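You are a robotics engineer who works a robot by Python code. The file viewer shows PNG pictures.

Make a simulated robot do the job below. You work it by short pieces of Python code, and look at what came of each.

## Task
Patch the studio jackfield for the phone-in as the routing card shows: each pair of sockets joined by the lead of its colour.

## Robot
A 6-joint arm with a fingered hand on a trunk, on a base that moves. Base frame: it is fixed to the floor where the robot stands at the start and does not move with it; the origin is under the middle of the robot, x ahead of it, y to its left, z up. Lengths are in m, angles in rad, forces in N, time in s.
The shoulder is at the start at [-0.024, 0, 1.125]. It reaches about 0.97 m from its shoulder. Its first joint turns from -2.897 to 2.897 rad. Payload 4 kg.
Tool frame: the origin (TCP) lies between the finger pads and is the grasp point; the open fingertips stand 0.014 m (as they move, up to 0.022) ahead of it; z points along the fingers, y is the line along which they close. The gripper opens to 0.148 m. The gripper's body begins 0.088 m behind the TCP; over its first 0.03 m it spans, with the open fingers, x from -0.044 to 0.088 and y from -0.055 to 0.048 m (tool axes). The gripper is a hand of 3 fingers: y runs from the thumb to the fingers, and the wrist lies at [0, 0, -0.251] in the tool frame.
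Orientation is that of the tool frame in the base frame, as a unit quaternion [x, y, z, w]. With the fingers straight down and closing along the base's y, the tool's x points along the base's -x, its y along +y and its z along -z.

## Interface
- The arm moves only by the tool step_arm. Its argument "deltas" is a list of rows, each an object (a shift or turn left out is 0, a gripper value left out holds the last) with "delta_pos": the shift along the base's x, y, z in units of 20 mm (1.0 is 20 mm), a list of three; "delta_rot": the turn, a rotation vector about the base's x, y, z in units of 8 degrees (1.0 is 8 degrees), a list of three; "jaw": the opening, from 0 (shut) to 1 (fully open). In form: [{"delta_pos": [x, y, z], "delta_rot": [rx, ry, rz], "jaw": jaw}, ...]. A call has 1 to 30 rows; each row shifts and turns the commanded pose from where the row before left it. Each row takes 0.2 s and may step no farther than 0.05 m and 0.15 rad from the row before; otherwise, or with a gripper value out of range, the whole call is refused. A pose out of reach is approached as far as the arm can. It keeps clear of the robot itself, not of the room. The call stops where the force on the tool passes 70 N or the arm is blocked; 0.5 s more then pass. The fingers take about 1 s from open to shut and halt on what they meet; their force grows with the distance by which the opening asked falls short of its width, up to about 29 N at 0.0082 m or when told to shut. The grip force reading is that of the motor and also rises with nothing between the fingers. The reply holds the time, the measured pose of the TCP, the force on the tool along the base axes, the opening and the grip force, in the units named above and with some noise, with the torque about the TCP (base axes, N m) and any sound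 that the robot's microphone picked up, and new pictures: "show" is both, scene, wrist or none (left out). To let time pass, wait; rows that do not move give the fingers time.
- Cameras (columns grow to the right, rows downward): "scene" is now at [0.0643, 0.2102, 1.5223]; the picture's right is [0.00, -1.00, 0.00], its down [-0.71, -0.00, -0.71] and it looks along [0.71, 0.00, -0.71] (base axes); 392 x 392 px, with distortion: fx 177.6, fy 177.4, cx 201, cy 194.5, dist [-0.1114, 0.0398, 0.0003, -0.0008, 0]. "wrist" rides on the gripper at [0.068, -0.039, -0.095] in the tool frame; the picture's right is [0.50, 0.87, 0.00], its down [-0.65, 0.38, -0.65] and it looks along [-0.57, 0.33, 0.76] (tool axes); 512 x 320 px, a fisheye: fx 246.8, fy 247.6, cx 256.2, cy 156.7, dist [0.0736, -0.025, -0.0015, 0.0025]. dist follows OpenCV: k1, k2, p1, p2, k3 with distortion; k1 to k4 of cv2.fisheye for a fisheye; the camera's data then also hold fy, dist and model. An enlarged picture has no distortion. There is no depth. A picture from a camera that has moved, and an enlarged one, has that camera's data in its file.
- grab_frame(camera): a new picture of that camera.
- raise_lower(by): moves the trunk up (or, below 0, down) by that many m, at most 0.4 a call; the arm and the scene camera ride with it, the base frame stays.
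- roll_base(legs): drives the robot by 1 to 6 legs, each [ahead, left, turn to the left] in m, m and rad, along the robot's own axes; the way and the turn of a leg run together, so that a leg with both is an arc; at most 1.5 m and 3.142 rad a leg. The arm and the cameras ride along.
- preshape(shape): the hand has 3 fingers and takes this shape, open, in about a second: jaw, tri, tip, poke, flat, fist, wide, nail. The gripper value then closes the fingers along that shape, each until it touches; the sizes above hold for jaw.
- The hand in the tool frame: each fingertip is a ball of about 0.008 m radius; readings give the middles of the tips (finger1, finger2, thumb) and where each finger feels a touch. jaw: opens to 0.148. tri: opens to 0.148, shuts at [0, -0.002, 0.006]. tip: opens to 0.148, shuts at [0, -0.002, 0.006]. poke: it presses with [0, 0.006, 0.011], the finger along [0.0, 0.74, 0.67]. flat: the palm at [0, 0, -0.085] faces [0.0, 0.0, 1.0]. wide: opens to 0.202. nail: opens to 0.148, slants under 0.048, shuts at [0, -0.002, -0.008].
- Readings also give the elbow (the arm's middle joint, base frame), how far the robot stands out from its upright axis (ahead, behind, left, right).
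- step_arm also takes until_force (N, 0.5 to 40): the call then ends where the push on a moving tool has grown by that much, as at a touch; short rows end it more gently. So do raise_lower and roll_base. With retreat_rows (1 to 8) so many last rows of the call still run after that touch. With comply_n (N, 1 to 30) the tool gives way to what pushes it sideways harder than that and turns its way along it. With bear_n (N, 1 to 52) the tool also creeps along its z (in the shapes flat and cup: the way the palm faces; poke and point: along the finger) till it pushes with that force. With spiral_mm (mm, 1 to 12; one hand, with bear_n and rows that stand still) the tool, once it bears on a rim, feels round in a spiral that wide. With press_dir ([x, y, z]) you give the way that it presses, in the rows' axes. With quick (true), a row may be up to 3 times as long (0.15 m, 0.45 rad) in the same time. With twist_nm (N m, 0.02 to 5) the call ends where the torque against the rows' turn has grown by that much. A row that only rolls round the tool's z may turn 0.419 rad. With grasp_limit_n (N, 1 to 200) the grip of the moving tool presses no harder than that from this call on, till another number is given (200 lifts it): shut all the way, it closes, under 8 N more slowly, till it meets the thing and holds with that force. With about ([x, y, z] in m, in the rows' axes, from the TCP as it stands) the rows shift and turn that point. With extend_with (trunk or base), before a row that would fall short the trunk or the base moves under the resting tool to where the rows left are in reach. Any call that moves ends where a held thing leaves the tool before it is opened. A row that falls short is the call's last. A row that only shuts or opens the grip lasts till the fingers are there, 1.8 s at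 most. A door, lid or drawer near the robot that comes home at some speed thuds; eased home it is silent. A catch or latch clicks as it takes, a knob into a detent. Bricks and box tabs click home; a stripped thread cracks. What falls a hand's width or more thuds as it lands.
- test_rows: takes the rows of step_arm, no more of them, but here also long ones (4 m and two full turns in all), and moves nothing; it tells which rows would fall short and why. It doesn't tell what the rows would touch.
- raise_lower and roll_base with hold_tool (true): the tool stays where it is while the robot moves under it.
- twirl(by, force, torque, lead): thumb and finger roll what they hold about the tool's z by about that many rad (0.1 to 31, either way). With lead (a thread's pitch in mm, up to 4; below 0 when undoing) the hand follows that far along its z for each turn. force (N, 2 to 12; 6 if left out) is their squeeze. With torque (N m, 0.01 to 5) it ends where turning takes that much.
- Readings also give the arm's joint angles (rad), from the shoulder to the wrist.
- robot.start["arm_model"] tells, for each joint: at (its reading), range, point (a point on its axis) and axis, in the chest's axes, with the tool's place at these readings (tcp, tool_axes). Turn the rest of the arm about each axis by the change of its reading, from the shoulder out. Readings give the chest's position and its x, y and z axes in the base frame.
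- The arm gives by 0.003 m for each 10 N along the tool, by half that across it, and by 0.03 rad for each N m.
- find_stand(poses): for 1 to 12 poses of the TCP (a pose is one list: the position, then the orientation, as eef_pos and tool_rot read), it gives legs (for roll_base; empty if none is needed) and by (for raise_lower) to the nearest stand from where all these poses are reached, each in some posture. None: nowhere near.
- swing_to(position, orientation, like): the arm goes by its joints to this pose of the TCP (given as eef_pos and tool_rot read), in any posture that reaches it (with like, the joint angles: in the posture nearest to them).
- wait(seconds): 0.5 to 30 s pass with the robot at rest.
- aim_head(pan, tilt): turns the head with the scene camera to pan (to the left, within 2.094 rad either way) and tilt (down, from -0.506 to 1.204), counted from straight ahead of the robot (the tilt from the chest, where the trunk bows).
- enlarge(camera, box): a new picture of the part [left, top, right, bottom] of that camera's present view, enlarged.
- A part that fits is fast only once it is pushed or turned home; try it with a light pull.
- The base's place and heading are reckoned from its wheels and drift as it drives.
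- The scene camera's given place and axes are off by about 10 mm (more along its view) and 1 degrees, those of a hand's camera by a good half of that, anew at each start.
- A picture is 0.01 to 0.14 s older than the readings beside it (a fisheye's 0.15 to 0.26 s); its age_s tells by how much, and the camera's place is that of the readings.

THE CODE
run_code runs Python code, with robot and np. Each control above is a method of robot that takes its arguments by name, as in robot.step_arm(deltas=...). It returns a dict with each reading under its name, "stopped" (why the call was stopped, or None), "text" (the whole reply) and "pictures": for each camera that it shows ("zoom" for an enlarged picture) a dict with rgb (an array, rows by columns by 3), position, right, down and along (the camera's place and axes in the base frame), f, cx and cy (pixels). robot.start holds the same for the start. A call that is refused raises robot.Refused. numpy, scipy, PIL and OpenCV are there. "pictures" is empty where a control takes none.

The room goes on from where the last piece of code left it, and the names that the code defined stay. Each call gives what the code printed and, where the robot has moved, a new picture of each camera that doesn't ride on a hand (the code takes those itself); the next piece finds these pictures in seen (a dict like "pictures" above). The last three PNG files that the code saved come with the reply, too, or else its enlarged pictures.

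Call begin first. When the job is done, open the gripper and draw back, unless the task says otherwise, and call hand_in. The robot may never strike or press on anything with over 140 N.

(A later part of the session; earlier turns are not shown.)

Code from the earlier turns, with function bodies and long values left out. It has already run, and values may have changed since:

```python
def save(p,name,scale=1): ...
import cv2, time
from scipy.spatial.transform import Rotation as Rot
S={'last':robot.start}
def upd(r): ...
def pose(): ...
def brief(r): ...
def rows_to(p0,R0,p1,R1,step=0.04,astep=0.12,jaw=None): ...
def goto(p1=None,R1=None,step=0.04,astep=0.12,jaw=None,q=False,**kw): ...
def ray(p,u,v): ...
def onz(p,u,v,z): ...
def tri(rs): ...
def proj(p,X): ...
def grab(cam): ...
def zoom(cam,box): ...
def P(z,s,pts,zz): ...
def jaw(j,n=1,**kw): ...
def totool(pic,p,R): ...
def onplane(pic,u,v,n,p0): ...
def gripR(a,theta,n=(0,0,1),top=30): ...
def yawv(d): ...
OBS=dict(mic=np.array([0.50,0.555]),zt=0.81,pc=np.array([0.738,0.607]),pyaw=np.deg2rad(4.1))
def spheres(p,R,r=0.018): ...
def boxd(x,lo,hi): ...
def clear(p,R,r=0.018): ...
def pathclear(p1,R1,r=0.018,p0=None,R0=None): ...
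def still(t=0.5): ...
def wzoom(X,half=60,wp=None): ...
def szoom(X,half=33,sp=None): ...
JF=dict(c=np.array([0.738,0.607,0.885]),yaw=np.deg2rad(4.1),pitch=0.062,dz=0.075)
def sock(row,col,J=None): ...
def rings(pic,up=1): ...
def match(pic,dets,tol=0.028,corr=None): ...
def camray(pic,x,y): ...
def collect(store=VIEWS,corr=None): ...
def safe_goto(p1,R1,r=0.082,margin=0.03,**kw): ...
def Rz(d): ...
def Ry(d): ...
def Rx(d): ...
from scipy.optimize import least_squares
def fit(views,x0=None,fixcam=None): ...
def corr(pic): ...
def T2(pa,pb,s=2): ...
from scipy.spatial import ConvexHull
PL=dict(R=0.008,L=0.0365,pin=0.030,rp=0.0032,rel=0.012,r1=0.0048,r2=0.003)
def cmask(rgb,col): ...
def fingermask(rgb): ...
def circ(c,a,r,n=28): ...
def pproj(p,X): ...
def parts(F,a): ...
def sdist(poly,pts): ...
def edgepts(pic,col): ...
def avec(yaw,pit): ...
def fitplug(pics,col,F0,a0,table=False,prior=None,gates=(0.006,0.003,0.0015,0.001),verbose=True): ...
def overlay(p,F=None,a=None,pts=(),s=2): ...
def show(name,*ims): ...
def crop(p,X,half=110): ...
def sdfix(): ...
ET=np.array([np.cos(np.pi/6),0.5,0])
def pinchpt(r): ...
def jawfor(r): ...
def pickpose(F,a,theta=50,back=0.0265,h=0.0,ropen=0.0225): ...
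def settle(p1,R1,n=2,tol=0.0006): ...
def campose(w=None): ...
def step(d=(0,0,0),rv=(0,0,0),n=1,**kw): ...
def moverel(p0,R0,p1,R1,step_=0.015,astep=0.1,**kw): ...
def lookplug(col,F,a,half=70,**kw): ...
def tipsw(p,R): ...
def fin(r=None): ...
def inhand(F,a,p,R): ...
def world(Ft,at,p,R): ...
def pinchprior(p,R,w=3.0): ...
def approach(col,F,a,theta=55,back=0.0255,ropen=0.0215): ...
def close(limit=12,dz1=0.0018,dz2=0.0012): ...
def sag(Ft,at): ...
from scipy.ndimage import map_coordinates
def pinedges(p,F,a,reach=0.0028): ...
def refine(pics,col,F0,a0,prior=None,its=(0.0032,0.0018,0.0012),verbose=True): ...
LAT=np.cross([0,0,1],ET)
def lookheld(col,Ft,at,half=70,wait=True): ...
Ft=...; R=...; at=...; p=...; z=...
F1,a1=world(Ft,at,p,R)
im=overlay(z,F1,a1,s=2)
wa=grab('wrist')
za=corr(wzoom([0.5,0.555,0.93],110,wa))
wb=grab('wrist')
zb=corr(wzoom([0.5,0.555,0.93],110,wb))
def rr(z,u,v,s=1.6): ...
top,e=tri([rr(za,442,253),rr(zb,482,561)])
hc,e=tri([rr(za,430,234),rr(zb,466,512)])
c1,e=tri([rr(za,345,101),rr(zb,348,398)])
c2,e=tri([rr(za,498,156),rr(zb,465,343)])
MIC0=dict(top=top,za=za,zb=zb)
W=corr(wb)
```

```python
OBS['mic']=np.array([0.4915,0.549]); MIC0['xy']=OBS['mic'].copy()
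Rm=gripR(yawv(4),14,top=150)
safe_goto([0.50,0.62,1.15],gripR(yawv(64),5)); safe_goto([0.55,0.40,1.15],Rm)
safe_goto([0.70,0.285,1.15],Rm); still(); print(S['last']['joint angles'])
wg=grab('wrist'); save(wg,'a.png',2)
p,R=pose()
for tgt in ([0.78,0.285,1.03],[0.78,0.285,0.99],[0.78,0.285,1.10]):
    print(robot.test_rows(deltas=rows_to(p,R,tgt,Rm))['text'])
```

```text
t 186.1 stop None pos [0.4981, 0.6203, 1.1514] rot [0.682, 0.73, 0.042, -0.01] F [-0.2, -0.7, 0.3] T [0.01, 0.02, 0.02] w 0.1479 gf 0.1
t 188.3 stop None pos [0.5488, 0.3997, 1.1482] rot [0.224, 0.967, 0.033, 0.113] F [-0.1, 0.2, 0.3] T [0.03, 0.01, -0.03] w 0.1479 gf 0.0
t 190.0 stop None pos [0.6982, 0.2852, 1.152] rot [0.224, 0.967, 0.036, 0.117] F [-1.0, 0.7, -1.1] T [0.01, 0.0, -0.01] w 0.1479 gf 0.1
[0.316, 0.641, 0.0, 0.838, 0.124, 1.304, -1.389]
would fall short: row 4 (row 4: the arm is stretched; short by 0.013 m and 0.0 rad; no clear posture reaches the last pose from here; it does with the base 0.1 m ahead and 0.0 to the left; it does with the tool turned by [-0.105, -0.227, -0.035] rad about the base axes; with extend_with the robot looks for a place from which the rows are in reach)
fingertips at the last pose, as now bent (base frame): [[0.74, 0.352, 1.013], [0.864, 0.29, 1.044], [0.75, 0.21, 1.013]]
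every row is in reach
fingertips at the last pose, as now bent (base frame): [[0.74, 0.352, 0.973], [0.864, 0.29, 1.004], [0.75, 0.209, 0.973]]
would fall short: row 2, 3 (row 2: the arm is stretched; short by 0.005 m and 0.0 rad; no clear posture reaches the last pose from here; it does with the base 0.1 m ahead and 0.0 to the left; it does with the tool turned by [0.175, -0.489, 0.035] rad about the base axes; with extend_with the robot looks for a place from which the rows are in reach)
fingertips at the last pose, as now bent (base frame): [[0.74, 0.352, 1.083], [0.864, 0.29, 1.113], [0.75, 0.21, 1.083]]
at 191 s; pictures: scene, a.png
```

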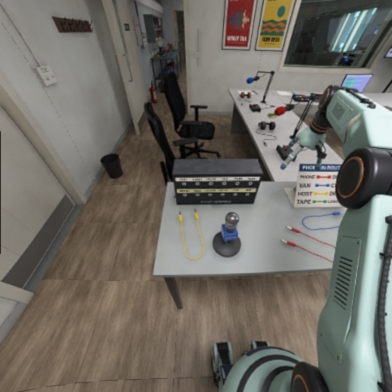

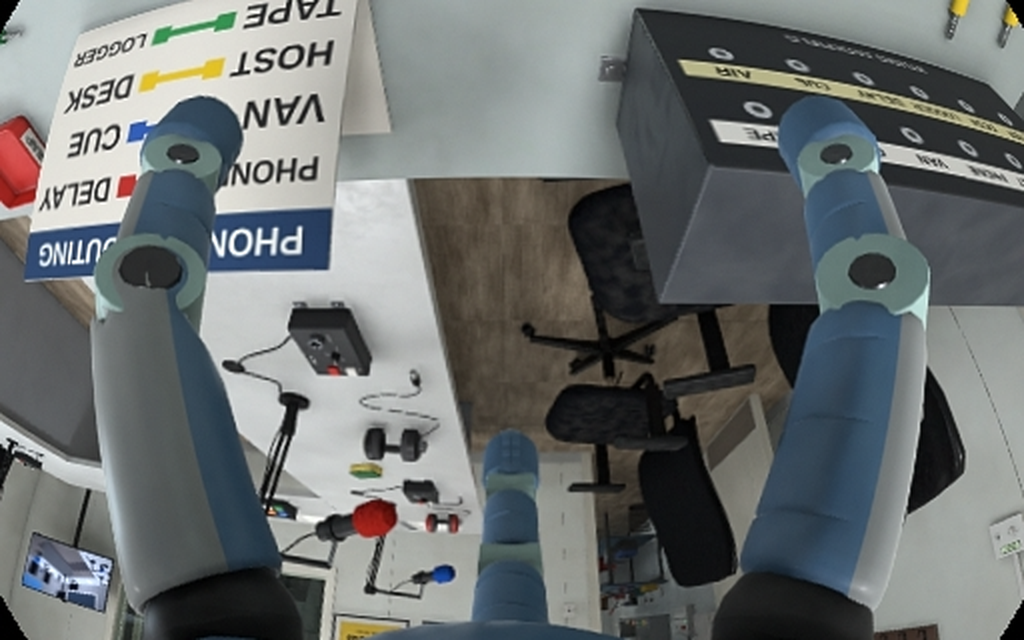

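```python
Rm=gripR(yawv(4),20,top=150)
W=corr(wg)
for k,(u,v) in dict(boxcorner=(636,10),bracket=(599,68),cardback=(390,132),far=(500,178)).items(): print(k,onz(W,u/2,v/2,0.8195))
zax=Rm.apply([0,0,1]); G=np.array([0.4915,0.549,0.989]); pm=G-zax*0.006
goto([0.55,0.42,1.15],Rm,jaw=jawfor(0.046))
goto(pm-zax*0.10,Rm); still()
w=grab('wrist'); p,R=campose(w); z=corr(wzoom([0.4915,0.549,1.0],90,w))
print((p-(pm-zax*0.10))*1000)
show('a.png',overlay(z,pts=[MIC0['top'],hc],s=1.6),overlay(szoom([0.49,0.549,1.03],45),s=2))
print(robot.test_rows(deltas=rows_to(p,R,[0.765,0.283,1.035],Rm))['text'])
```

```text
boxcorner [0.7438 0.389  0.8195]
bracket [0.8019 0.3678 0.8195]
cardback [0.882  0.177  0.8195]
far [0.9362 0.2873 0.8195]
t 192.2 stop None pos [0.5552, 0.4179, 1.1472] rot [0.222, 0.959, 0.049, 0.169] F [-0.7, 0.4, -0.1] T [-0.03, -0.05, -0.03] w 0.0773 gf 0.2
t 193.7 stop None pos [0.4536, 0.5435, 1.094] rot [0.22, 0.96, 0.053, 0.166] F [0.3, -0.6, 0.6] T [-0.01, -0.01, 0.01] w 0.0753 gf 0.1
[-2.082  -3.4916  3.4666]
every row is in reach
fingertips at the last pose, as now bent (base frame): [[0.743, 0.326, 1.02], [0.81, 0.291, 1.043], [0.748, 0.247, 1.02]]
at 194 s; pictures: scene, a.png
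```

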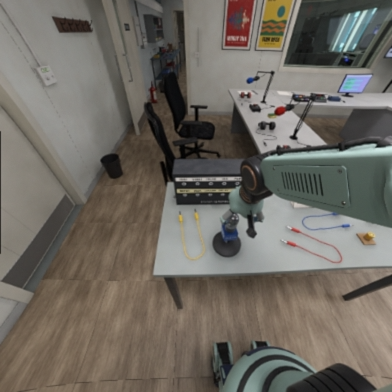

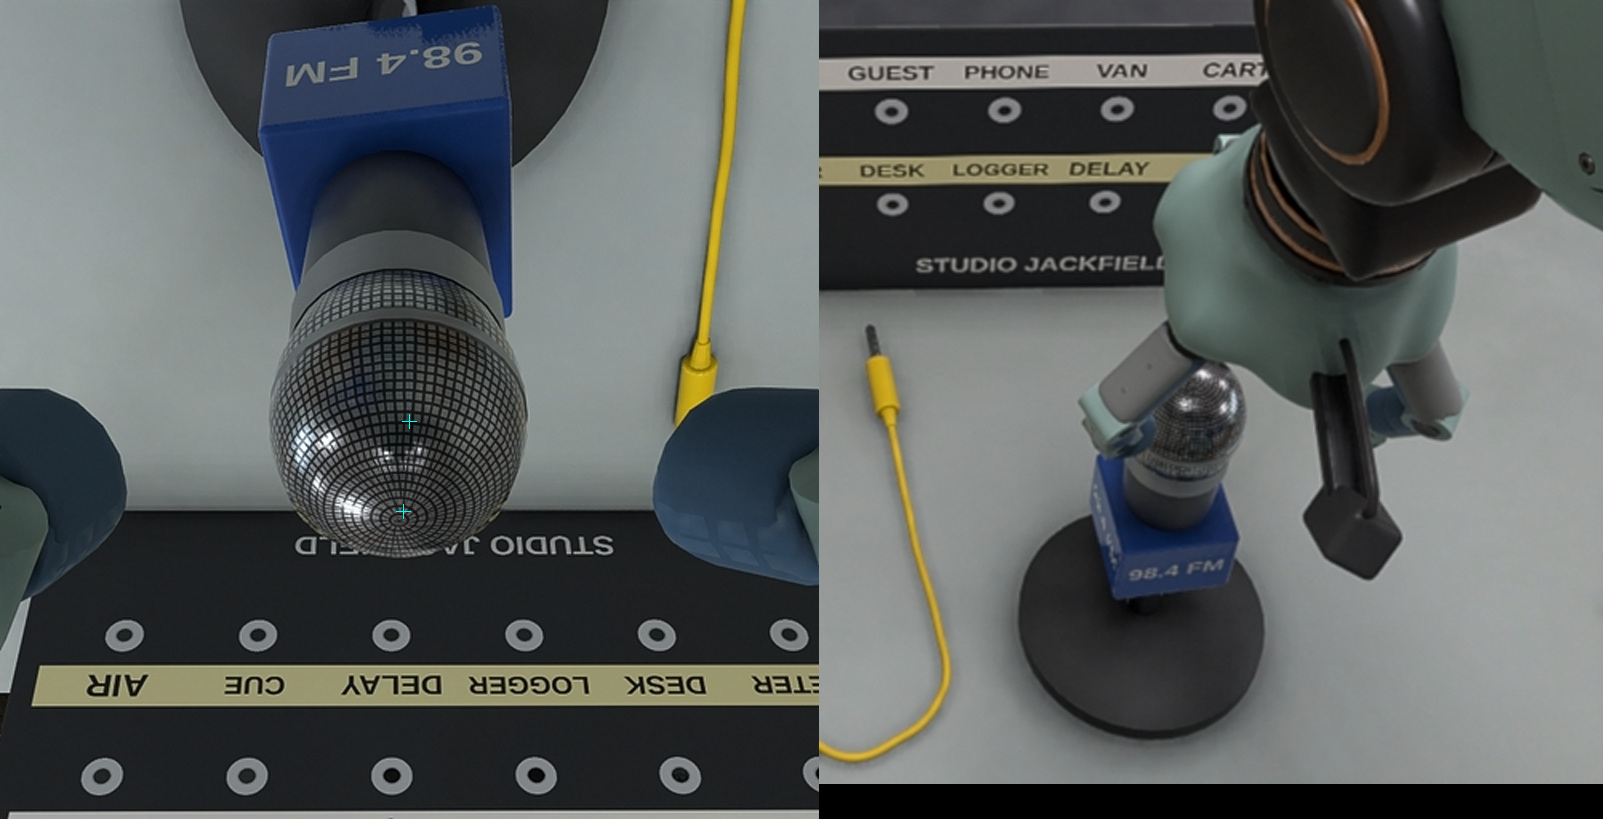

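```python
r=moverel(p,R,pm-zax*0.07,Rm)
p,R=campose(); r=moverel(p,R,pm,Rm,step_=0.006,until_force=3); fin()
still(); fin(); 
r=jaw(jawfor(0.033),2,grasp_limit_n=6); fin()
r=jaw(0.0,2,grasp_limit_n=6); fin()
r=jaw(0.0,3,grasp_limit_n=18); fin()
PM_GRIP=campose()
r=step((0,0,0.010),n=10,until_force=15); still(); fin(); print(S['last']['wrist_torque'],campose()[0]-PM_GRIP[0])
w=grab('wrist'); show('a.png',overlay(w,s=1.6),overlay(szoom([0.49,0.549,0.93],40),s=2))
```

```text
w 0.0753 gf 0.1 F [-0.1, 0.3, 0.2] radii [45.6724 46.6622 46.1   ] touch None stop None
w 0.0753 gf 0.1 F [-0.05, 0.17, -0.04] radii [45.6724 46.6622 46.1   ] touch None stop None
w 0.0525 gf 5.7 F [0.41, -0.76, -0.14] radii [29.2104 34.3513 32.6006] touch [[0.0188, 0.0101, 0.0043], [-0.0249, 0.0135, 0.0028], [-0.0008, -0.0272, 0.0061]] stop None
w 0.0517 gf 6.3 F [1.38, -1.28, 0.15] radii [29.2104 34.3513 32.6006] touch [[0.019, 0.0099, 0.0041], [-0.0249, 0.0143, 0.0025], [-0.0017, -0.0265, 0.0059]] stop None
w 0.0509 gf 17.6 F [1.44, -1.55, 0.02] radii [27.3271 31.8989 32.7002] touch [[0.0194, 0.0106, 0.004], [-0.0253, 0.0139, 0.0026], [-0.0006, -0.0271, 0.0066]] stop None
w 0.0504 gf 18.2 F [-0.72, 0.8, -2.99] radii [28.2973 32.2121 32.    ] touch [[0.0201, 0.0111, 0.0039], [-0.0238, 0.0145, 0.003], [-0.0015, -0.0277, 0.0059]] stop None
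[-0.05, 0.18, -0.09] [-0.0003 -0.      0.002 ]
at 204 s; pictures: scene, a.png
```

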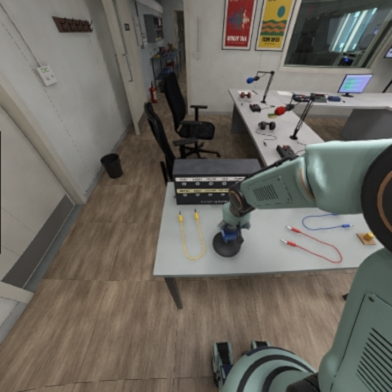

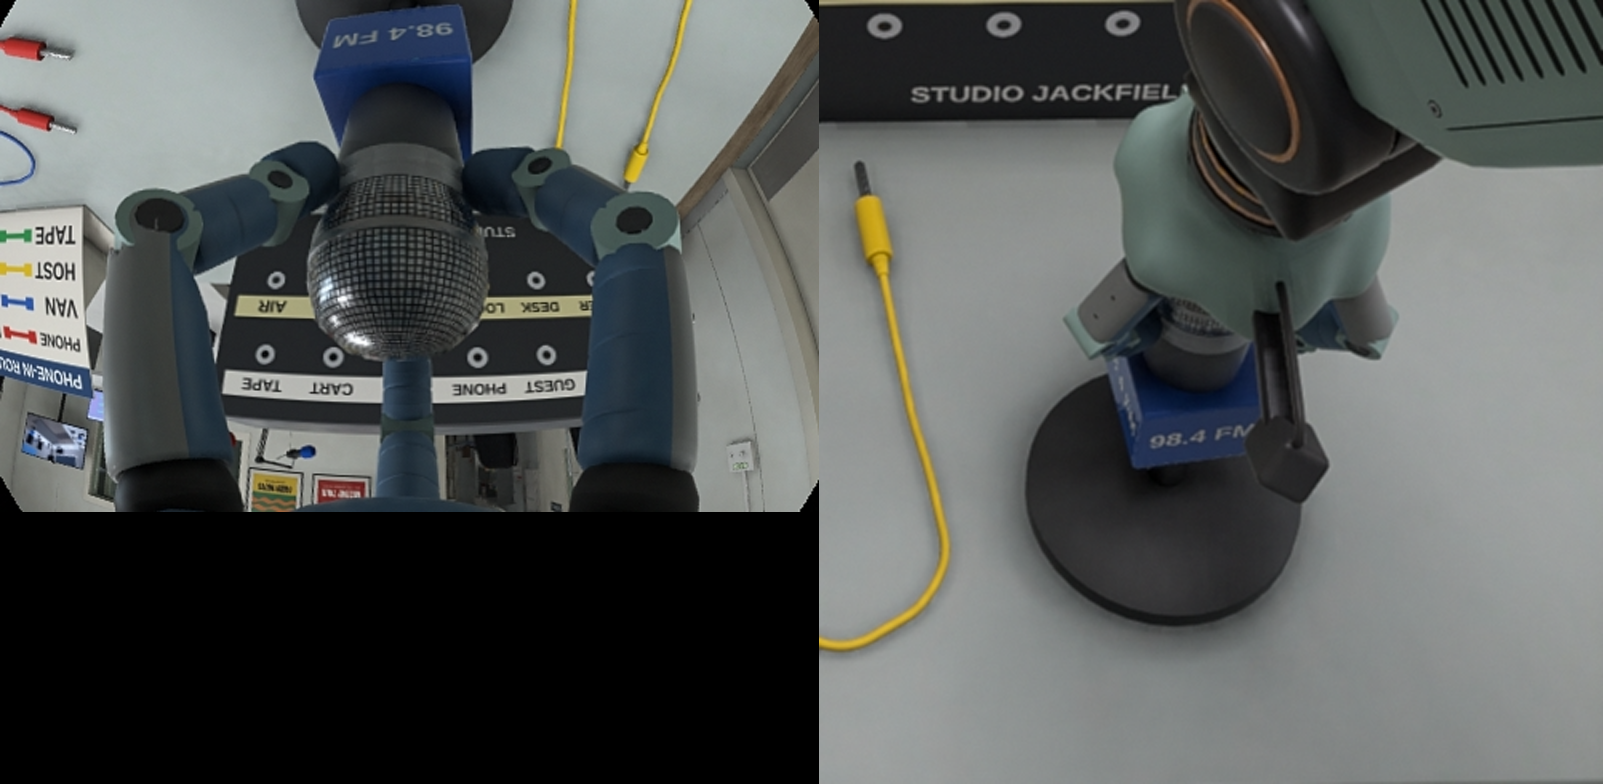

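```python
print(r['text']); print(PM_GRIP[0],pm); print(still(1)['text']); print(campose()[0])
```

```text
clock: 203.6
eef_pos: [0.4914, 0.5522, 0.9936]
tool_rot: [0.226, 0.959, 0.048, 0.162]
force: [0.2, 0.4, -3.4]
wrist_torque: [-0.06, 0.14, -0.02]
width: 0.0503
grip_force: 17.9
shape: jaw
fingertips: [[0.0237, 0.0131, 0.004], [-0.0279, 0.0161, 0.0049], [0.0006, -0.0331, 0.0051]]
touch: [[0.0209, 0.01, 0.004], [-0.0242, 0.0139, 0.0031], [-0.0014, -0.0279, 0.0065]]
joint angles: [-0.248, 0.183, 0.0, 2.133, -0.3, 0.38, -0.552]
elbow: [0.1703, 0.4662, 1.4699]
joints allow a turn about the tool's z of: [3.491, -2.443]
trunk travel left (down, up): [-0.275, 0.042]
robot x, y, heading: [0.0463, 0.4312, 0.06]
stands out: [0.504, 0.278, 0.335, 0.26]
chest position: [-0.0063, 0.4297, 1.1288]
chest axes: [[0.9898, 0.0534, -0.1324], [-0.0539, 0.9985, -0.0001], [0.1322, 0.0072, 0.9912]]
head pan, tilt: [-0.002, 0.787]
stopped in row 8: the force on the tool changed by as much as was asked; the commanded pose now lies on the row's line, as far along as the tool got
[0.4908 0.5512 0.9909] [0.4895 0.5489 0.9946]
clock: 205.1
eef_pos: [0.4914, 0.5521, 0.9935]
tool_rot: [0.224, 0.959, 0.05, 0.166]
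force: [-0.9, 0.4, -1.7]
mean force: [-1.58, 0.22, -2.86]
wrist_torque: [-0.06, 0.2, -0.03]
width: 0.0504
grip_force: 17.9
shape: jaw
fingertips: [[0.0243, 0.0145, 0.0036], [-0.0279, 0.0161, 0.0049], [0.0, -0.032, 0.005]]
touch: [[0.0193, 0.0109, 0.0041], [-0.0242, 0.0141, 0.0035], [-0.0006, -0.0277, 0.0057]]
joint angles: [-0.248, 0.182, 0.0, 2.138, -0.312, 0.372, -0.545]
elbow: [0.1703, 0.4662, 1.4699]
trunk travel left (down, up): [-0.275, 0.042]
robot x, y, heading: [0.0462, 0.4312, 0.06]
stands out: [0.504, 0.278, 0.335, 0.26]
chest position: [-0.0066, 0.4297, 1.1287]
chest axes: [[0.9898, 0.0534, -0.1323], [-0.0539, 0.9985, -0.0001], [0.1321, 0.0072, 0.9912]]
head pan, tilt: [-0.002, 0.787]
[0.4905 0.5512 0.9929]
at 205 s; pictures: scene
```

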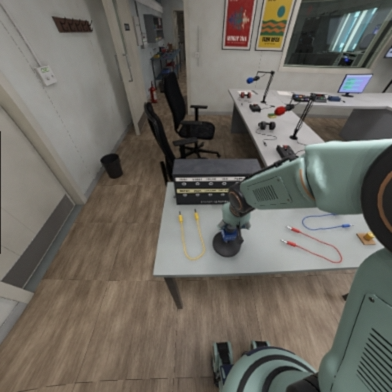

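```python
step((0,0,-0.002)); jaw(jawfor(0.047),2); fin()
step(-zax*0.10,n=8,until_force=5); step((0,0,0.05),n=2); fin()
AM=robot.start['arm_model']
def fk(q,r=None):
    r=r or S['last']; pts=np.array(AM['point'],float); ax=np.array(AM['axis'],float)
    tcp=np.array(AM['tcp'],float); T=np.array(AM['tool_axes'],float)
    for i in range(7):
        if np.linalg.norm(ax[i])<0.5: continue
        Rr=Rot.from_rotvec(ax[i]/np.linalg.norm(ax[i])*(q[i]-AM['at'][i])); c=pts[i].copy()
        pts[i+1:]=Rr.apply(pts[i+1:]-c)+c if i<6 else pts[i+1:]; 
        if i<6: ax[i+1:]=Rr.apply(ax[i+1:])
        tcp=Rr.apply(tcp-c)+c; T=Rr.apply(T)
    C=np.array(r['chest axes']).T; o=np.array(r['chest position'])
    return pts@C.T+o,ax@C.T,C@tcp+o,C@T.T
r=still(); pts_,ax_,tcp_,T_=fk(r['joint angles']); print(pts_,ax_,tcp_,r['eef_pos'],T_,pose()[1].as_matrix())
goto([0.55,0.45,1.17],gripR(yawv(60),10),jaw=jawfor(0.0215))
goto([0.66,0.42,1.10],gripR(yawv(4),50))
r=upd(robot.aim_head(pan=-0.35,tilt=0.7)); r=still()
pts_,ax_,tcp_,T_=fk(r['joint angles']); print(r['joint angles'],pts_,ax_)
zs=szoom(pts_[5],85); 
show('a.png',overlay(zs,pts=[pts_[5],pts_[5]+ax_[5]*0.05,pts_[5]-ax_[5]*0.05,pts_[6],pts_[4],tcp_],s=2.5)); print(zs['f'],(pts_[5]-zs['position'])@zs['along'])
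zs2=szoom([0.49,0.549,0.93],33); show('b.png',overlay(zs2,s=2))
```

```text
w 0.0782 gf 0.0 F [0.11, -0.31, -0.23] radii [48.174  46.2361 47.301 ] touch None stop None
w 0.0781 gf 0.1 F [0.1, 0.2, 1.1] radii [48.174  46.2361 47.301 ] touch None stop None
[[0.001  0.43   0.9587]
 [0.0231 0.4312 1.1247]
 [0.0254 0.4276 1.237 ]
 [0.0666 0.4317 1.4985]
 [0.1754 0.4703 1.4804]
 [0.3702 0.5427 1.3706]
 [0.3944 0.5442 1.3049]] [[-0.1321 -0.0071 -0.9912]
 [-0.3291  0.9435  0.0371]
 [ 0.      0.      0.    ]
 [-0.3291  0.9435  0.0371]
 [ 0.8289  0.3075 -0.4673]
 [-0.4078  0.9038 -0.1287]
 [ 0.3456  0.0223 -0.9381]] [0.4568 0.5483 1.1354] [0.4563, 0.5475, 1.1357] [[-0.8437  0.4108  0.3456]
 [ 0.4449  0.8952  0.0223]
 [-0.3002  0.1726 -0.9381]] [[-0.8435  0.4102  0.3467]
 [ 0.4447  0.8954  0.0224]
 [-0.3012  0.1731 -0.9377]]
t 215.2 stop None pos [0.5505, 0.4535, 1.1713] rot [0.704, 0.705, 0.084, -0.026] F [0.3, -0.9, 1.6] T [0.01, -0.02, 0.04] w 0.0268 gf 0.0
t 217.7 stop None pos [0.6608, 0.4175, 1.0971] rot [0.868, 0.265, 0.41, 0.097] F [0.1, 0.0, 0.8] T [0.01, -0.03, 0.01] w 0.0268 gf 0.1
[0.117, 0.22, 0.0, 1.951, 1.829, 0.112, -0.857] [[0.001  0.43   0.9587]
 [0.0231 0.4312 1.1247]
 [0.0619 0.4305 1.2302]
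 [0.1878 0.4262 1.463 ]
 [0.2952 0.4188 1.4174]
 [0.4696 0.4055 1.2605]
 [0.523  0.4091 1.2154]] [[-0.132  -0.0071 -0.9912]
 [ 0.062   0.9979 -0.0154]
 [ 0.      0.      0.    ]
 [ 0.062   0.9979 -0.0154]
 [ 0.7419 -0.0563 -0.6682]
 [ 0.6298 -0.2837  0.7231]
 [ 0.7629  0.051  -0.6445]]
382.5 0.49010741143715797
at 219 s; pictures: scene, a.png, b.png
```

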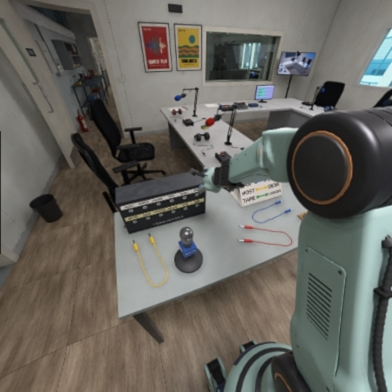

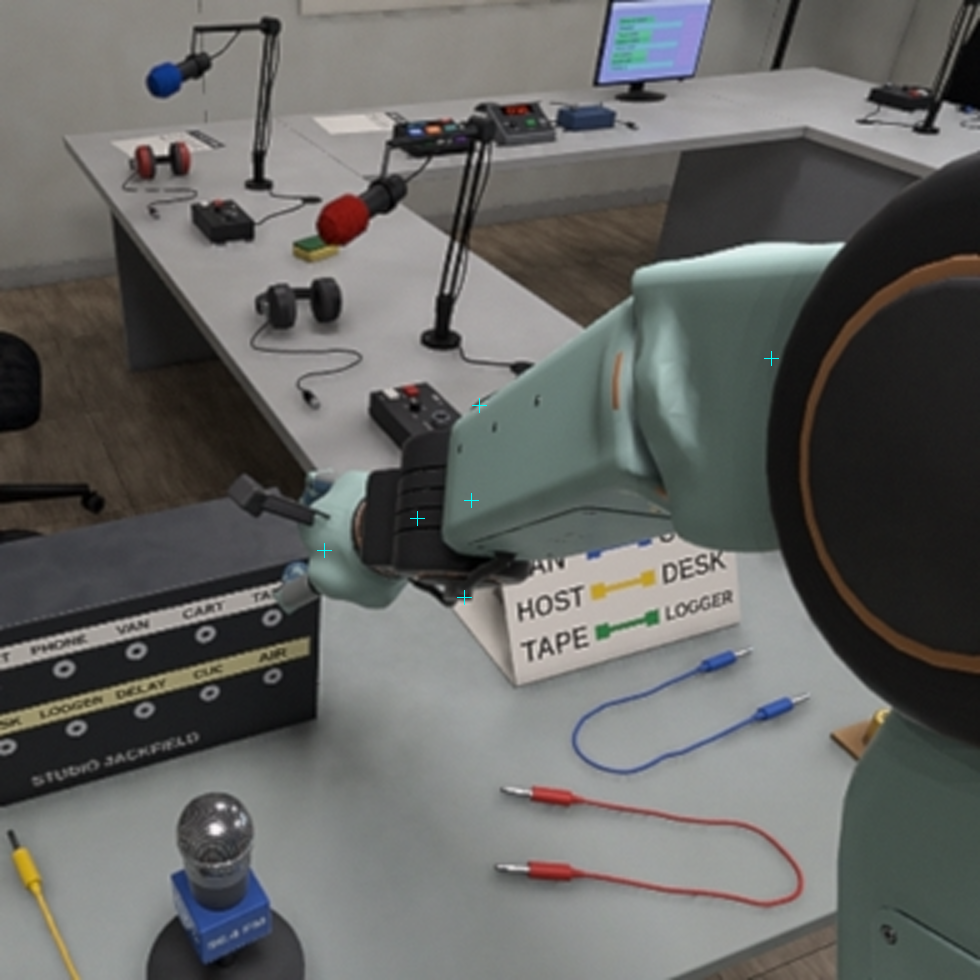

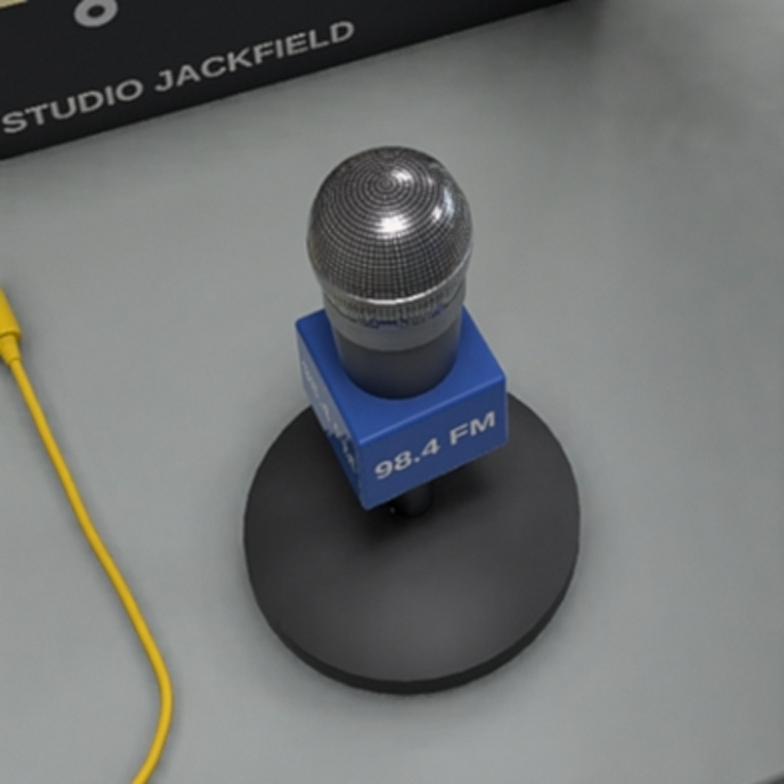

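```python
IDX=[0,1,3,4,5,6]
def ik(q,p,R,its=30):
    q=np.array(q,float); Rm_=R.as_matrix()
    for it in range(its):
        pts,ax,tcp,T=fk(q); e=np.r_[p-tcp,Rot.from_matrix(Rm_@T.T).as_rotvec()*0.3]
        if np.linalg.norm(e)<2e-4: break
        J=np.stack([np.r_[np.cross(ax[i],tcp-pts[i]),ax[i]*0.3] for i in IDX],1)
        dq=np.linalg.solve(J.T@J+1e-5*np.eye(6),J.T@e); m=np.abs(dq).max()
        q[IDX]+=dq*min(1,0.3/m)
    return q,np.linalg.norm(e),pts
def micd(c):
    zt=OBS['zt']; h=np.linalg.norm(c[:2]-OBS['mic'])
    return min(np.hypot(h,max(0,c[2]-1.005,0.9-c[2]))-0.026,np.hypot(max(0,h-0.039),max(0,c[2]-0.942,0.88-c[2])),np.hypot(max(0,h-0.064),max(0,c[2]-zt-0.015)))
def spheres(p,R,r=0.018):
    L=[]
    for az in (30,150,270):
        e=np.array([np.cos(np.deg2rad(az)),np.sin(np.deg2rad(az)),0]); kr=0.05+max(0,r-0.016)*0.42
        L+= [('tip',e*r+[0,0,0.006],0.009),('mid',e*(r+kr)/2+[0,0,-0.013],0.011),('kn',e*kr+[0,0,-0.033],0.012),('prox',e*(kr+0.035)/2+[0,0,-0.06],0.013),('base',e*0.037+[0,0,-0.105],0.022)]
    L+=[('body',np.array([0,0,-0.125]),0.048),('neck',np.array([0,0,-0.165]),0.045),('neck2',np.array([0,0,-0.205]),0.055),('wrist',np.array([0,0,-0.251]),0.068),('cam',np.array([0.074,-0.043,-0.103]),0.024),('camarm',np.array([0.05,-0.029,-0.125]),0.018)]
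    return [(n,p+R.apply(c),rr) for n,c,rr in L]
def clear(p,R,r=0.018,pts=None):
    out={}; u=np.array([np.cos(OBS['pyaw']),np.sin(OBS['pyaw'])]); v=np.array([-u[1],u[0]]); zt=OBS['zt']
    L=spheres(np.array(p,float),R,r)
    if pts is not None: L+=[('fore',pts[5]+(pts[4]-pts[5])*t,0.065) for t in (0.25,0.5,0.75,1)]
    for n,c,rr in L:
        q=np.array([(c[:2]-OBS['pc'])@u,(c[:2]-OBS['pc'])@v,c[2]])
        d=dict(table=c[2]-zt-rr,box=boxd(q,np.array([0,-0.208,zt]),np.array([0.125,0.208,1.032]))-rr,mic=micd(c)-rr,
               card=min(boxd(q,np.array([-0.03+0.018*k,-0.72,zt]),np.array([0.125-0.018*k,-0.415,zt+0.06*(k+1)])) for k in range(4))-rr)
        for k in d:
            if k not in out or d[k]<out[k][0]: out[k]=(round(float(d[k]),3),n)
    return out
def simpath(way,r=0.018,q=None,p0=None,R0=None,verbose=True):
    q=np.array(S['last']['joint angles'] if q is None else q,float)
    if p0 is None: p0,R0=pose()
    ok=True; allc={}
    for p1,R1 in way:
        p1=np.array(p1,float); rv=(R1*R0.inv()).as_rotvec(); n=int(max(2,np.linalg.norm(p1-p0)/0.02,np.linalg.norm(rv)/0.06)); out={}; j6=9; jump=0; emax=0; lim=9
        for t in np.linspace(0,1,n+1)[1:]:
            p=p0+(p1-p0)*t; R=Rot.from_rotvec(rv*t)*R0; q2,e,pts=ik(q,p,R); jump=max(jump,np.abs(q2-q).max()); q=q2; emax=max(emax,e); j6=min(j6,abs(q[5]))
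            lim=min(lim,min(min(q[i]-AM['range'][i][0],AM['range'][i][1]-q[i]) for i in IDX))
            for k,v in clear(p,R,r,pts).items():
                if k not in out or v[0]<out[k][0]: out[k]=v
                if k not in allc or v[0]<allc[k][0]: allc[k]=v
        if verbose: print(' q',q[IDX].round(2),'minj6 %.2f jump %.2f err %.3f lim %.2f'%(j6,jump,emax,lim),{k:v for k,v in out.items() if v[0]<0.08})
        ok=ok and emax<0.002 and lim>0.02
        p0,R0=p1,R1
    return ok,allc,q
UA=lambda: np.array([np.cos(JF['yaw']),np.sin(JF['yaw']),0]); VA=lambda: np.array([-np.sin(JF['yaw']),np.cos(JF['yaw']),0]); ZA=np.array([0,0,1.])
def inspose(Ft,at,target,gap,roll):
    # tool pose that puts the pin tip `gap` before the socket, hand rolled `roll` deg to the right
    n=ZA*np.cos(np.deg2rad(roll))-VA()*np.sin(np.deg2rad(roll)); a=UA()
    nt=np.cross(at,LAT); nt/=np.linalg.norm(nt); nt*=np.sign(nt@ET)
    R=Rot.from_matrix(np.stack([a,n,np.cross(a,n)],1)@np.stack([at,nt,np.cross(at,nt)],1).T)
    return target-a*(gap+PL['pin'])-R.apply(Ft),R
def nominal(theta):
    t=np.deg2rad(theta); at=ET*np.cos(t)+ZA*np.sin(t); nt=ET*np.sin(t)-ZA*np.cos(t)
    return pinchpt(0.015)+at*0.028-nt*0.0035,at
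for th in (50,55):
  Ft0,at0=nominal(th)
  for name,k,rolls in [('b2',(0,2),(0,-15)),('b3',(0,3),(-20,-30)),('b4',(0,4),(50,60,70)),('b5',(0,5),(25,40)),('t1',(1,1),(0,)),('t3',(1,3),(0,-20)),('t4',(1,4),(30,50)),('t6',(1,6),(0,25))]:
    for ro in rolls:
        res=[]
        for gap in (0.012,-0.0295):
            p1,R1=inspose(Ft0,at0,sock(*k),gap,ro); q,e,pts=ik([0,0.5,0,1.8,1.5*np.sign(ro+1),0.5,-0.8],p1,R1,80); c=clear(p1,R1,0.015,pts); res.append(c)
        print(th,name,ro,'j',q[IDX].round(2),'mic',res[0]['mic'],res[1]['mic'],'box',res[1]['box'],'tab',res[1]['table'])
```

```text
50 b2 0 j [-0.42  0.75  1.67  4.11  0.42 -2.8 ] mic (0.052, 'wrist') (0.051, 'wrist') box (0.005, 'tip') tab (0.073, 'tip')
50 b2 -15 j [-0.49  0.8   1.59 -1.82  0.59 -3.28] mic (0.08, 'base') (0.09, 'wrist') box (0.005, 'tip') tab (0.068, 'mid')
50 b3 -20 j [-0.41  0.77  1.67 -1.94  0.61  3.02] mic (0.036, 'neck2') (0.043, 'wrist') box (0.005, 'tip') tab (0.065, 'kn')
50 b3 -30 j [-0.46  0.82  1.62 -1.84  0.74  2.82] mic (0.048, 'base') (0.064, 'wrist') box (0.005, 'tip') tab (0.058, 'kn')
50 b4 50 j [ 0.08  0.81  1.8   2.3   0.86 -0.76] mic (0.017, 'body') (0.041, 'wrist') box (0.005, 'tip') tab (0.043, 'kn')
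50 b4 60 j [ 0.11  0.87  1.77  2.25  1.   -0.63] mic (0.022, 'body') (0.046, 'neck2') box (0.005, 'tip') tab (0.036, 'kn')
50 b4 70 j [ 0.14  0.94  1.73  2.24  1.14 -0.51] mic (0.027, 'body') (0.052, 'neck2') box (0.005, 'tip') tab (0.031, 'kn')
50 b5 25 j [ 0.09  0.71  1.83  2.41  0.56 -1.15] mic (0.044, 'base') (0.054, 'wrist') box (0.005, 'tip') tab (0.061, 'kn')
50 b5 40 j [ 0.17  0.77  1.79  2.21  0.76 -0.84] mic (0.056, 'base') (0.084, 'body') box (0.005, 'tip') tab (0.05, 'kn')
50 t1 0 j [-0.53  0.67  1.56  4.65  0.44 -3.3 ] mic (0.132, 'base') (0.145, 'wrist') box (0.005, 'tip') tab (0.148, 'tip')
50 t3 0 j [-0.31  0.56  1.77  4.13  0.31 -2.9 ] mic (0.04, 'body') (0.058, 'neck2') box (0.005, 'tip') tab (0.148, 'tip')
50 t3 -20 j [-0.42  0.62  1.69 -1.75  0.58  2.79] mic (0.055, 'base') (0.081, 'neck2') box (0.005, 'tip') tab (0.14, 'kn')
50 t4 30 j [-0.01  0.56  1.86  2.36  0.47 -0.96] mic (0.025, 'body') (0.048, 'neck2') box (0.005, 'tip') tab (0.133, 'kn')
50 t4 50 j [ 0.08  0.64  1.84  2.21  0.78 -0.63] mic (0.031, 'body') (0.056, 'neck2') box (0.005, 'tip') tab (0.118, 'kn')
50 t6 0 j [ 0.07  0.52  1.85  2.84  0.24 -1.85] mic (0.079, 'base') (0.097, 'neck2') box (0.005, 'tip') tab (0.148, 'tip')
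50 t6 25 j [ 0.22  0.57  1.81  2.01  0.53 -0.81] mic (0.106, 'base') (0.13, 'base') box (0.005, 'tip') tab (0.136, 'kn')
55 b2 0 j [-0.43  0.77  1.72  3.93  0.53 -2.61] mic (0.048, 'wrist') (0.043, 'wrist') box (0.006, 'tip') tab (0.073, 'tip')
55 b2 -15 j [-0.5   0.81  1.64 -2.03  0.65 -3.08] mic (0.073, 'base') (0.08, 'wrist') box (0.006, 'tip') tab (0.066, 'kn')
55 b3 -20 j [-0.41  0.78  1.73 -2.15  0.68 -3.06] mic (0.029, 'neck2') (0.03, 'wrist') box (0.006, 'tip') tab (0.062, 'kn')
55 b3 -30 j [-0.45  0.82  1.68 -2.02  0.78  3.  ] mic (0.039, 'base') (0.051, 'wrist') box (0.006, 'tip') tab (0.054, 'kn')
55 b4 50 j [ 0.06  0.82  1.85  2.47  0.92 -0.89] mic (0.006, 'body') (0.025, 'neck2') box (0.006, 'tip') tab (0.04, 'kn')
55 b4 60 j [ 0.09  0.88  1.82  2.41  1.04 -0.74] mic (0.011, 'body') (0.029, 'neck2') box (0.006, 'tip') tab (0.034, 'kn')
55 b4 70 j [ 0.11  0.94  1.78  2.38  1.17 -0.6 ] mic (0.016, 'body') (0.036, 'neck2') box (0.006, 'tip') tab (0.029, 'kn')
55 b5 25 j [ 0.08  0.72  1.88  2.59  0.66 -1.32] mic (0.036, 'base') (0.041, 'wrist') box (0.006, 'tip') tab (0.058, 'kn')
55 b5 40 j [ 0.15  0.78  1.84  2.39  0.82 -0.99] mic (0.047, 'base') (0.072, 'wrist') box (0.006, 'tip') tab (0.047, 'kn')
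55 t1 0 j [-0.54  0.68  1.61  4.37  0.5  -3.02] mic (0.129, 'base') (0.135, 'wrist') box (0.006, 'tip') tab (0.148, 'tip')
55 t3 0 j [-0.32  0.57  1.82  3.87  0.42 -2.63] mic (0.031, 'body') (0.043, 'neck2') box (0.006, 'tip') tab (0.148, 'tip')
55 t3 -20 j [-0.42  0.63  1.75 -1.99  0.62 -3.26] mic (0.046, 'base') (0.066, 'neck2') box (0.006, 'tip') tab (0.137, 'kn')
55 t4 30 j [-0.03  0.57  1.91  2.61  0.56 -1.18] mic (0.014, 'body') (0.031, 'neck2') box (0.006, 'tip') tab (0.129, 'kn')
55 t4 50 j [ 0.06  0.65  1.9   2.4   0.82 -0.78] mic (0.02, 'body') (0.039, 'neck2') box (0.006, 'tip') tab (0.115, 'kn')
55 t6 0 j [ 0.08  0.53  1.9   2.94  0.39 -1.95] mic (0.074, 'base') (0.085, 'wrist') box (0.006, 'tip') tab (0.148, 'tip')
55 t6 25 j [ 0.21  0.58  1.87  2.26  0.59 -1.04] mic (0.098, 'base') (0.122, 'base') box (0.006, 'tip') tab (0.133, 'kn')
at 219 s; pictures: none, as the robot has not moved
```

```python
upd(robot.aim_head(pan=0,tilt=0.785))
Rn=gripR(yawv(25),45); print(simpath([([0.58,0.33,1.20],Rn)]))
goto([0.58,0.33,1.20],Rn); print(S['last']['joint angles'])
qt=np.array([0.35,0.15,0,1.95,-1.2,-0.7,1.5]); pts_,ax_,tcp_,T_=fk(qt); print(tcp_,T_[:,2])
r=upd(robot.swing_to(position=tcp_.tolist(),orientation=Rot.from_matrix(T_).as_quat().tolist(),like=qt.tolist())); brief(r); print(r['joint angles'])
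F=np.array([0.5797,0.2259,0.8268]); a=yawv(63)
p1,R1=pickpose(F,a,50,h=0.08); p2,R2=pickpose(F,a,50,h=0.02)
print(simpath([(p1,R1),(p2,R2)],0.0215))
```

```text
q [ 0.51  0.06  1.82  0.95  0.82 -0.39] minj6 0.19 jump 0.41 err 0.000 lim 0.61 {}
(np.True_, {'table': (0.275, 'tip'), 'box': (0.106, 'tip'), 'mic': (0.15, 'kn'), 'card': (0.233, 'mid')}, array([ 0.514 ,  0.0607,  0.    ,  1.8227,  0.9509,  0.8208, -0.3924]))
t 222.3 stop None pos [0.581, 0.3311, 1.2017] rot [0.821, 0.424, 0.382, 0.021] F [-0.4, -0.2, 0.1] T [-0.01, 0.03, 0.0] w 0.0268 gf 0.1
[0.508, 0.058, 0.0, 1.824, 0.946, 0.81, -0.38]
[0.6647 0.3994 1.2175] [ 0.8868  0.3455 -0.307 ]
t 225.5 stop None pos [0.6646, 0.3993, 1.2185] rot [0.628, 0.509, 0.56, 0.179] F [0.6, 0.6, 0.8] T [0.01, 0.02, -0.04] w 0.0268 gf 0.0
[0.349, 0.152, 0.0, 1.95, -1.201, -0.698, 1.499]
 q [ 0.77  0.9   1.35 -2.16 -1.3   1.83] minj6 0.74 jump 0.07 err 0.000 lim 0.62 {'table': (0.079, 'tip')}
 q [ 0.76  1.01  1.32 -2.13 -1.25  1.76] minj6 1.25 jump 0.06 err 0.000 lim 0.72 {'table': (0.019, 'tip')}
(np.True_, {'table': (0.019, 'tip'), 'box': (0.133, 'tip'), 'mic': (0.206, 'kn'), 'card': (0.124, 'kn')}, array([ 0.7599,  1.0142,  0.    ,  1.3166, -2.135 , -1.2474,  1.7631]))
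at 225 s; pictures: scene
```

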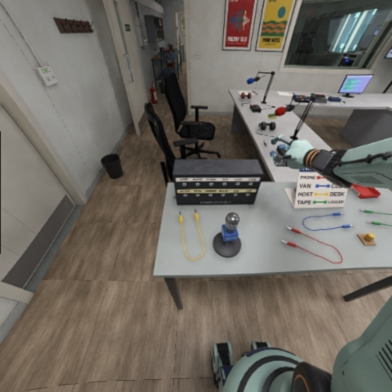

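```python
def go(way,r=0.018,margin=0.012,step_=0.03,astep=0.1,ignore=(),**kw):
    p0,R0=campose()
    ok,c,q=simpath(way,r,p0=p0,R0=R0)
    bad={k:v for k,v in c.items() if v[0]<margin and k not in ignore}
    if not ok or bad: print('NOT MOVED',ok,bad); return False
    for p1,R1 in way:
        rr_=moverel(p0,R0,np.array(p1,float),R1,step_,astep,**kw); p0,R0=np.array(p1,float),R1
        if rr_['stopped']: print('STOPPED',rr_['stopped'],rr_['force']); return False
    print('q',S['last']['joint angles']); return True
def approach(col,F,a,theta=50,back=0.0255,ropen=0.0215):
    for h in (0.02,0.012):
        F,a,z,p,R=lookplug(col,F,a,table=True)
        p1,R1=pickpose(F,a,theta,back,h=h,ropen=ropen); d=np.rad2deg((R1*R.inv()).as_rotvec()); print('move',((p1-p)*1000).round(1),d.round(1))
        assert np.linalg.norm((p1-p)[:2])<0.02 and np.linalg.norm(d)<20
        moverel(p,R,p1,R1)
    F,a,z,p,R=lookplug(col,F,a,table=True)
    p1,R1=pickpose(F,a,theta,back,h=0.006,ropen=ropen); print('move',((p1-p)*1000).round(1)); assert np.linalg.norm((p1-p)[:2])<0.005; moverel(p,R,p1,R1)
    r=step((0,0,-0.010),n=10,until_force=3); fin()
    return F,a
def grip(col,F,a,theta=50):
    F,a=approach(col,F,a,theta); close()
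    F,a,z,p,R=lookplug(col,F,a,table=True); Ft,at=inhand(F,a,p,R)
    step((0,0,0.012),n=6); step((0,0,0.018),n=3)
    Ft,at,z,p,R=lookheld(col,Ft,at); fin()
    F1,a1=world(Ft,at,p,R); show('a.png',overlay(z,F1,a1,s=1.6),overlay(szoom(F1-a1*0.02),s=2))
    return Ft,at
go([(p1,R1),(p2,R2)],0.0215)
Ft,at=grip('red',F,a)
```

```text
q [ 0.77  0.9   1.35 -2.16 -1.3   1.83] minj6 0.75 jump 0.07 err 0.000 lim 0.62 {'table': (0.079, 'tip')}
 q [ 0.76  1.01  1.32 -2.13 -1.25  1.76] minj6 1.25 jump 0.06 err 0.000 lim 0.72 {'table': (0.019, 'tip')}
q [0.754, 1.016, 0.0, 1.311, -2.131, -1.248, 1.77]
fit F [0.5813 0.2245 0.8268] yaw 62.8 pitch -0.0 n [273] rms 0.16 mm
move [-1.5 -1.4  0.2] [-0.1  0.1 -0.1]
fit F [0.5805 0.2251 0.8268] yaw 62.8 pitch 0.0 n [296] rms 0.14 mm
move [ 0.1  0.6 -7.4] [-0.1 -0.  -0.1]
fit F [0.581  0.2249 0.8268] yaw 62.6 pitch -0.0 n [343] rms 0.13 mm
move [ 1.1  0.7 -7. ]
w 0.0268 gf 0.0 F [0.3, -0.6, 1.5] radii [21.1256 21.7681 21.0038] touch [None, None, [-0.0041, -0.022, 0.0153]] stop stopped in row 10: the force on the tool changed by as much as was asked; the commanded pose now lies on the row's line, as far along as the tool got
w 0.0193 gf 5.5 F [-0.24, -0.34, 0.09] radii [ 5.0606 12.2577 14.0032] touch [None, [-0.0091, 0.0014, 0.0047], [-0.004, -0.0095, 0.0051]] stop None
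w 0.0156 gf 12.4 F [-0.58, 0.21, 3.81] radii [ 3.8419 12.9958 13.0035] touch [[0.0009, 0.0009, 0.0089], [-0.0088, 0.0033, 0.0073], [-0.0047, -0.0102, 0.0058]] stop None
w 0.015 gf 11.8 F [-0.43, -0.18, 4.5] radii [ 2.9614 12.9958 13.0035] touch [[0.0002, 0.0004, 0.0069], [-0.0089, 0.0015, 0.0077], [-0.004, -0.01, 0.0057]] stop None
fit F [0.5774 0.2274 0.8268] yaw 66.1 pitch -0.0 n [229] rms 0.23 mm
refined F [0.5808 0.2283 0.8499] yaw 64.6 pitch 13.9 [(10, 0.45)]
in hand F [ 4.7  1.6 33.1] tip [26.3 12.8 50.6] theta 35.8 yawdev -2.0 along 22.3 below 17.0 lat -1.5
w 0.0001 gf 11.9 F [0.13, -0.23, -0.18] radii [8.1835 6.8797 6.1074] touch None stop None
at 241 s; pictures: scene, a.png
```

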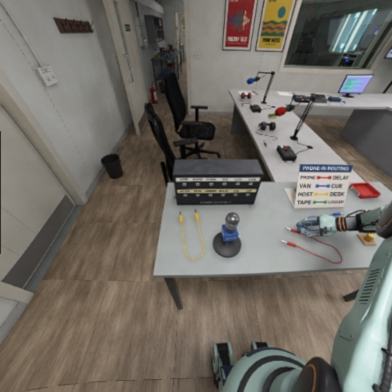

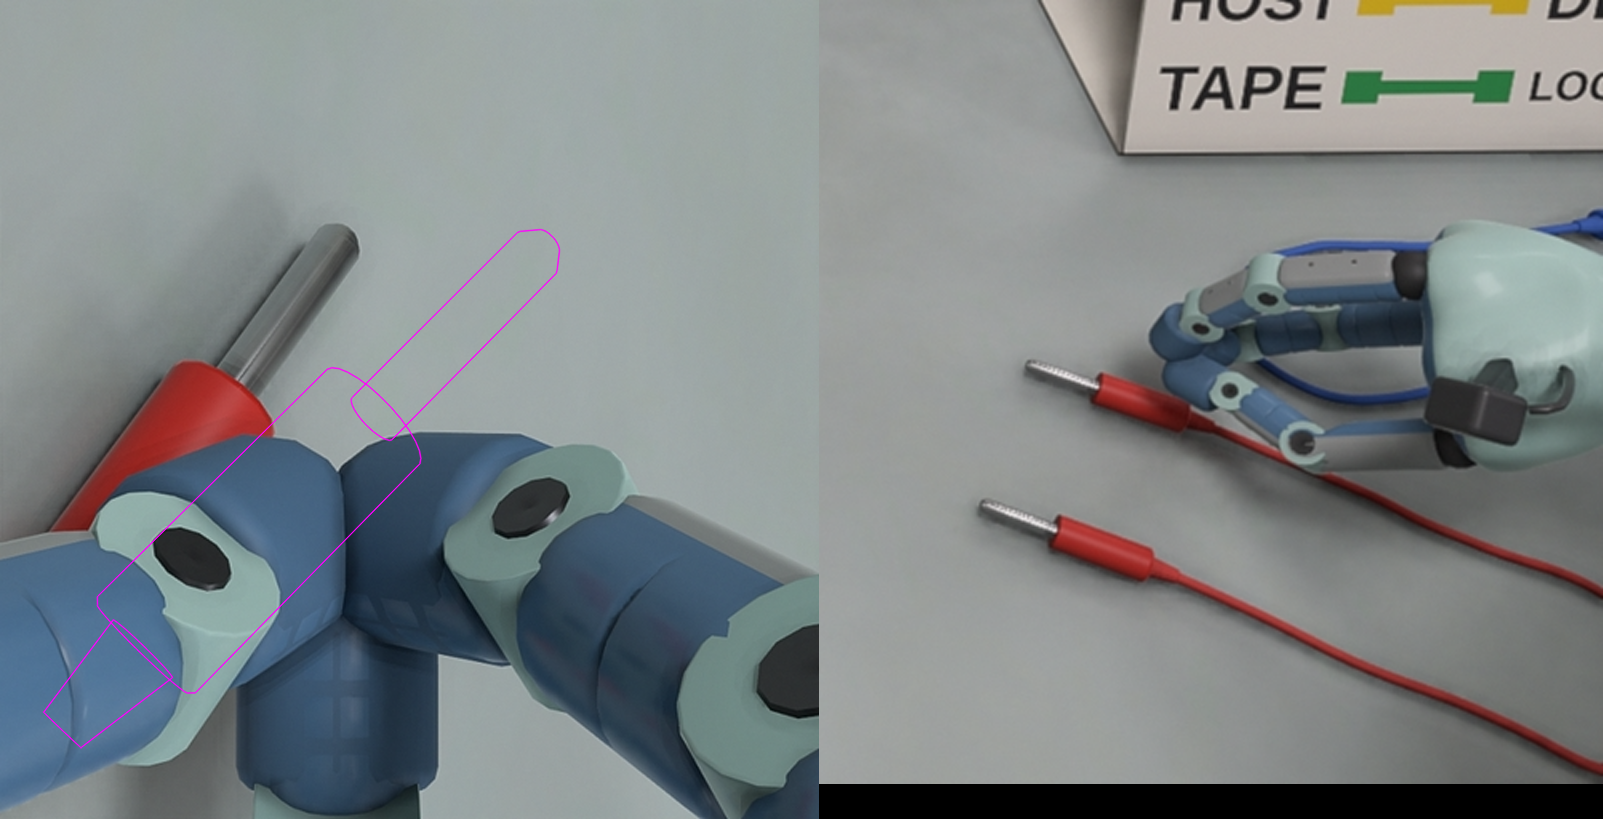

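```python
def close(limit=5,press=4):
    r=upd(robot.step_arm(deltas=[{'delta_pos':[0,0,-0.0008/0.02],'jaw':jawfor(0.019)},{},{}],grasp_limit_n=limit)); fin()
    for i in range(5):
        f=S['last']['mean force'][2]
        if f>press-0.8: break
        r=upd(robot.step_arm(deltas=[{'delta_pos':[0,0,-min(0.001,(press-f)*0.0004)/0.02]},{},{},{}])); 
    fin(); p,R=campose(); print('tips z',tipsw(p,R)[:,2])
    r=upd(robot.step_arm(deltas=[{'delta_pos':[0,0,-0.0008/0.02],'jaw':0.0},{},{},{},{}],grasp_limit_n=limit)); fin()
    still(1.0); fin(); p,R=campose(); print('tips z',tipsw(p,R)[:,2])
jaw(jawfor(0.0215),2,grasp_limit_n=5)
Ft,at=grip('red',np.array([0.5774,0.2274,0.8268]),yawv(65))
```

```text
fit F [0.5768 0.229  0.8268] yaw 68.3 pitch -0.0 n [185] rms 0.09 mm
move [-0.8  3.4 -8. ] [0.4 0.1 5.8]
fit F [0.5772 0.2286 0.8268] yaw 67.8 pitch -0.0 n [302] rms 0.17 mm
move [ 0.9  0.8 -7.4] [-0.2 -0.1 -0.1]
fit F [0.5765 0.2279 0.8268] yaw 67.8 pitch -0.0 n [348] rms 0.14 mm
move [-1.5 -1.  -5.6]
w 0.0255 gf 0.0 F [0.2, -0.3, 2.1] radii [20.5119 20.7234 20.8   ] touch [None, None, [-0.0049, -0.0228, 0.0158]] stop stopped in row 8: the force on the tool changed by as much as was asked; the commanded pose now lies on the row's line, as far along as the tool got
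w 0.0217 gf 0.1 F [-0.19, -0.26, 0.34] radii [18.78   19.328  18.3134] touch [None, None, [-0.0053, -0.0197, 0.0152]] stop None
w 0.0228 gf 0.1 F [-0.58, 0.37, 5.01] radii [19.2824 18.783  18.2   ] touch [None, None, [-0.0054, -0.0198, 0.0147]] stop None
tips z [0.849  0.8266 0.8267]
w 0.0125 gf 5.1 F [0.15, 0.26, 3.1] radii [ 8.6833 15.6461 13.3184] touch [[0.0049, 0.0045, 0.0137], [-0.0103, 0.0038, 0.007], [-0.0036, -0.0102, 0.0061]] stop None
w 0.0126 gf 5.4 F [0.21, 0.67, 3.82] radii [ 7.8032 15.6461 13.3184] touch [[0.0034, 0.0036, 0.0118], [-0.0111, 0.0036, 0.0057], [-0.0043, -0.0096, 0.0061]] stop None
tips z [0.8401 0.8292 0.8285]
fit F [0.5767 0.2293 0.8268] yaw 66.8 pitch -0.0 n [256] rms 0.17 mm
refined F [0.5793 0.2283 0.8519] yaw 65.1 pitch -2.1 [(180, 0.14), (91, 0.06)]
in hand F [ 4.   4.7 28.9] tip [19.2 15.1 52.6] theta 52.3 yawdev 2.8 along 26.9 below 3.8 lat 0.7
w 0.0124 gf 3.7 F [0.08, 0.3, -0.52] radii [ 4.8754 15.8647 13.3184] touch [[0.0002, 0.0005, 0.0086], [-0.0119, 0.0028, 0.0072], [-0.0054, -0.0094, 0.0056]] stop None
at 257 s; pictures: scene, a.png
```

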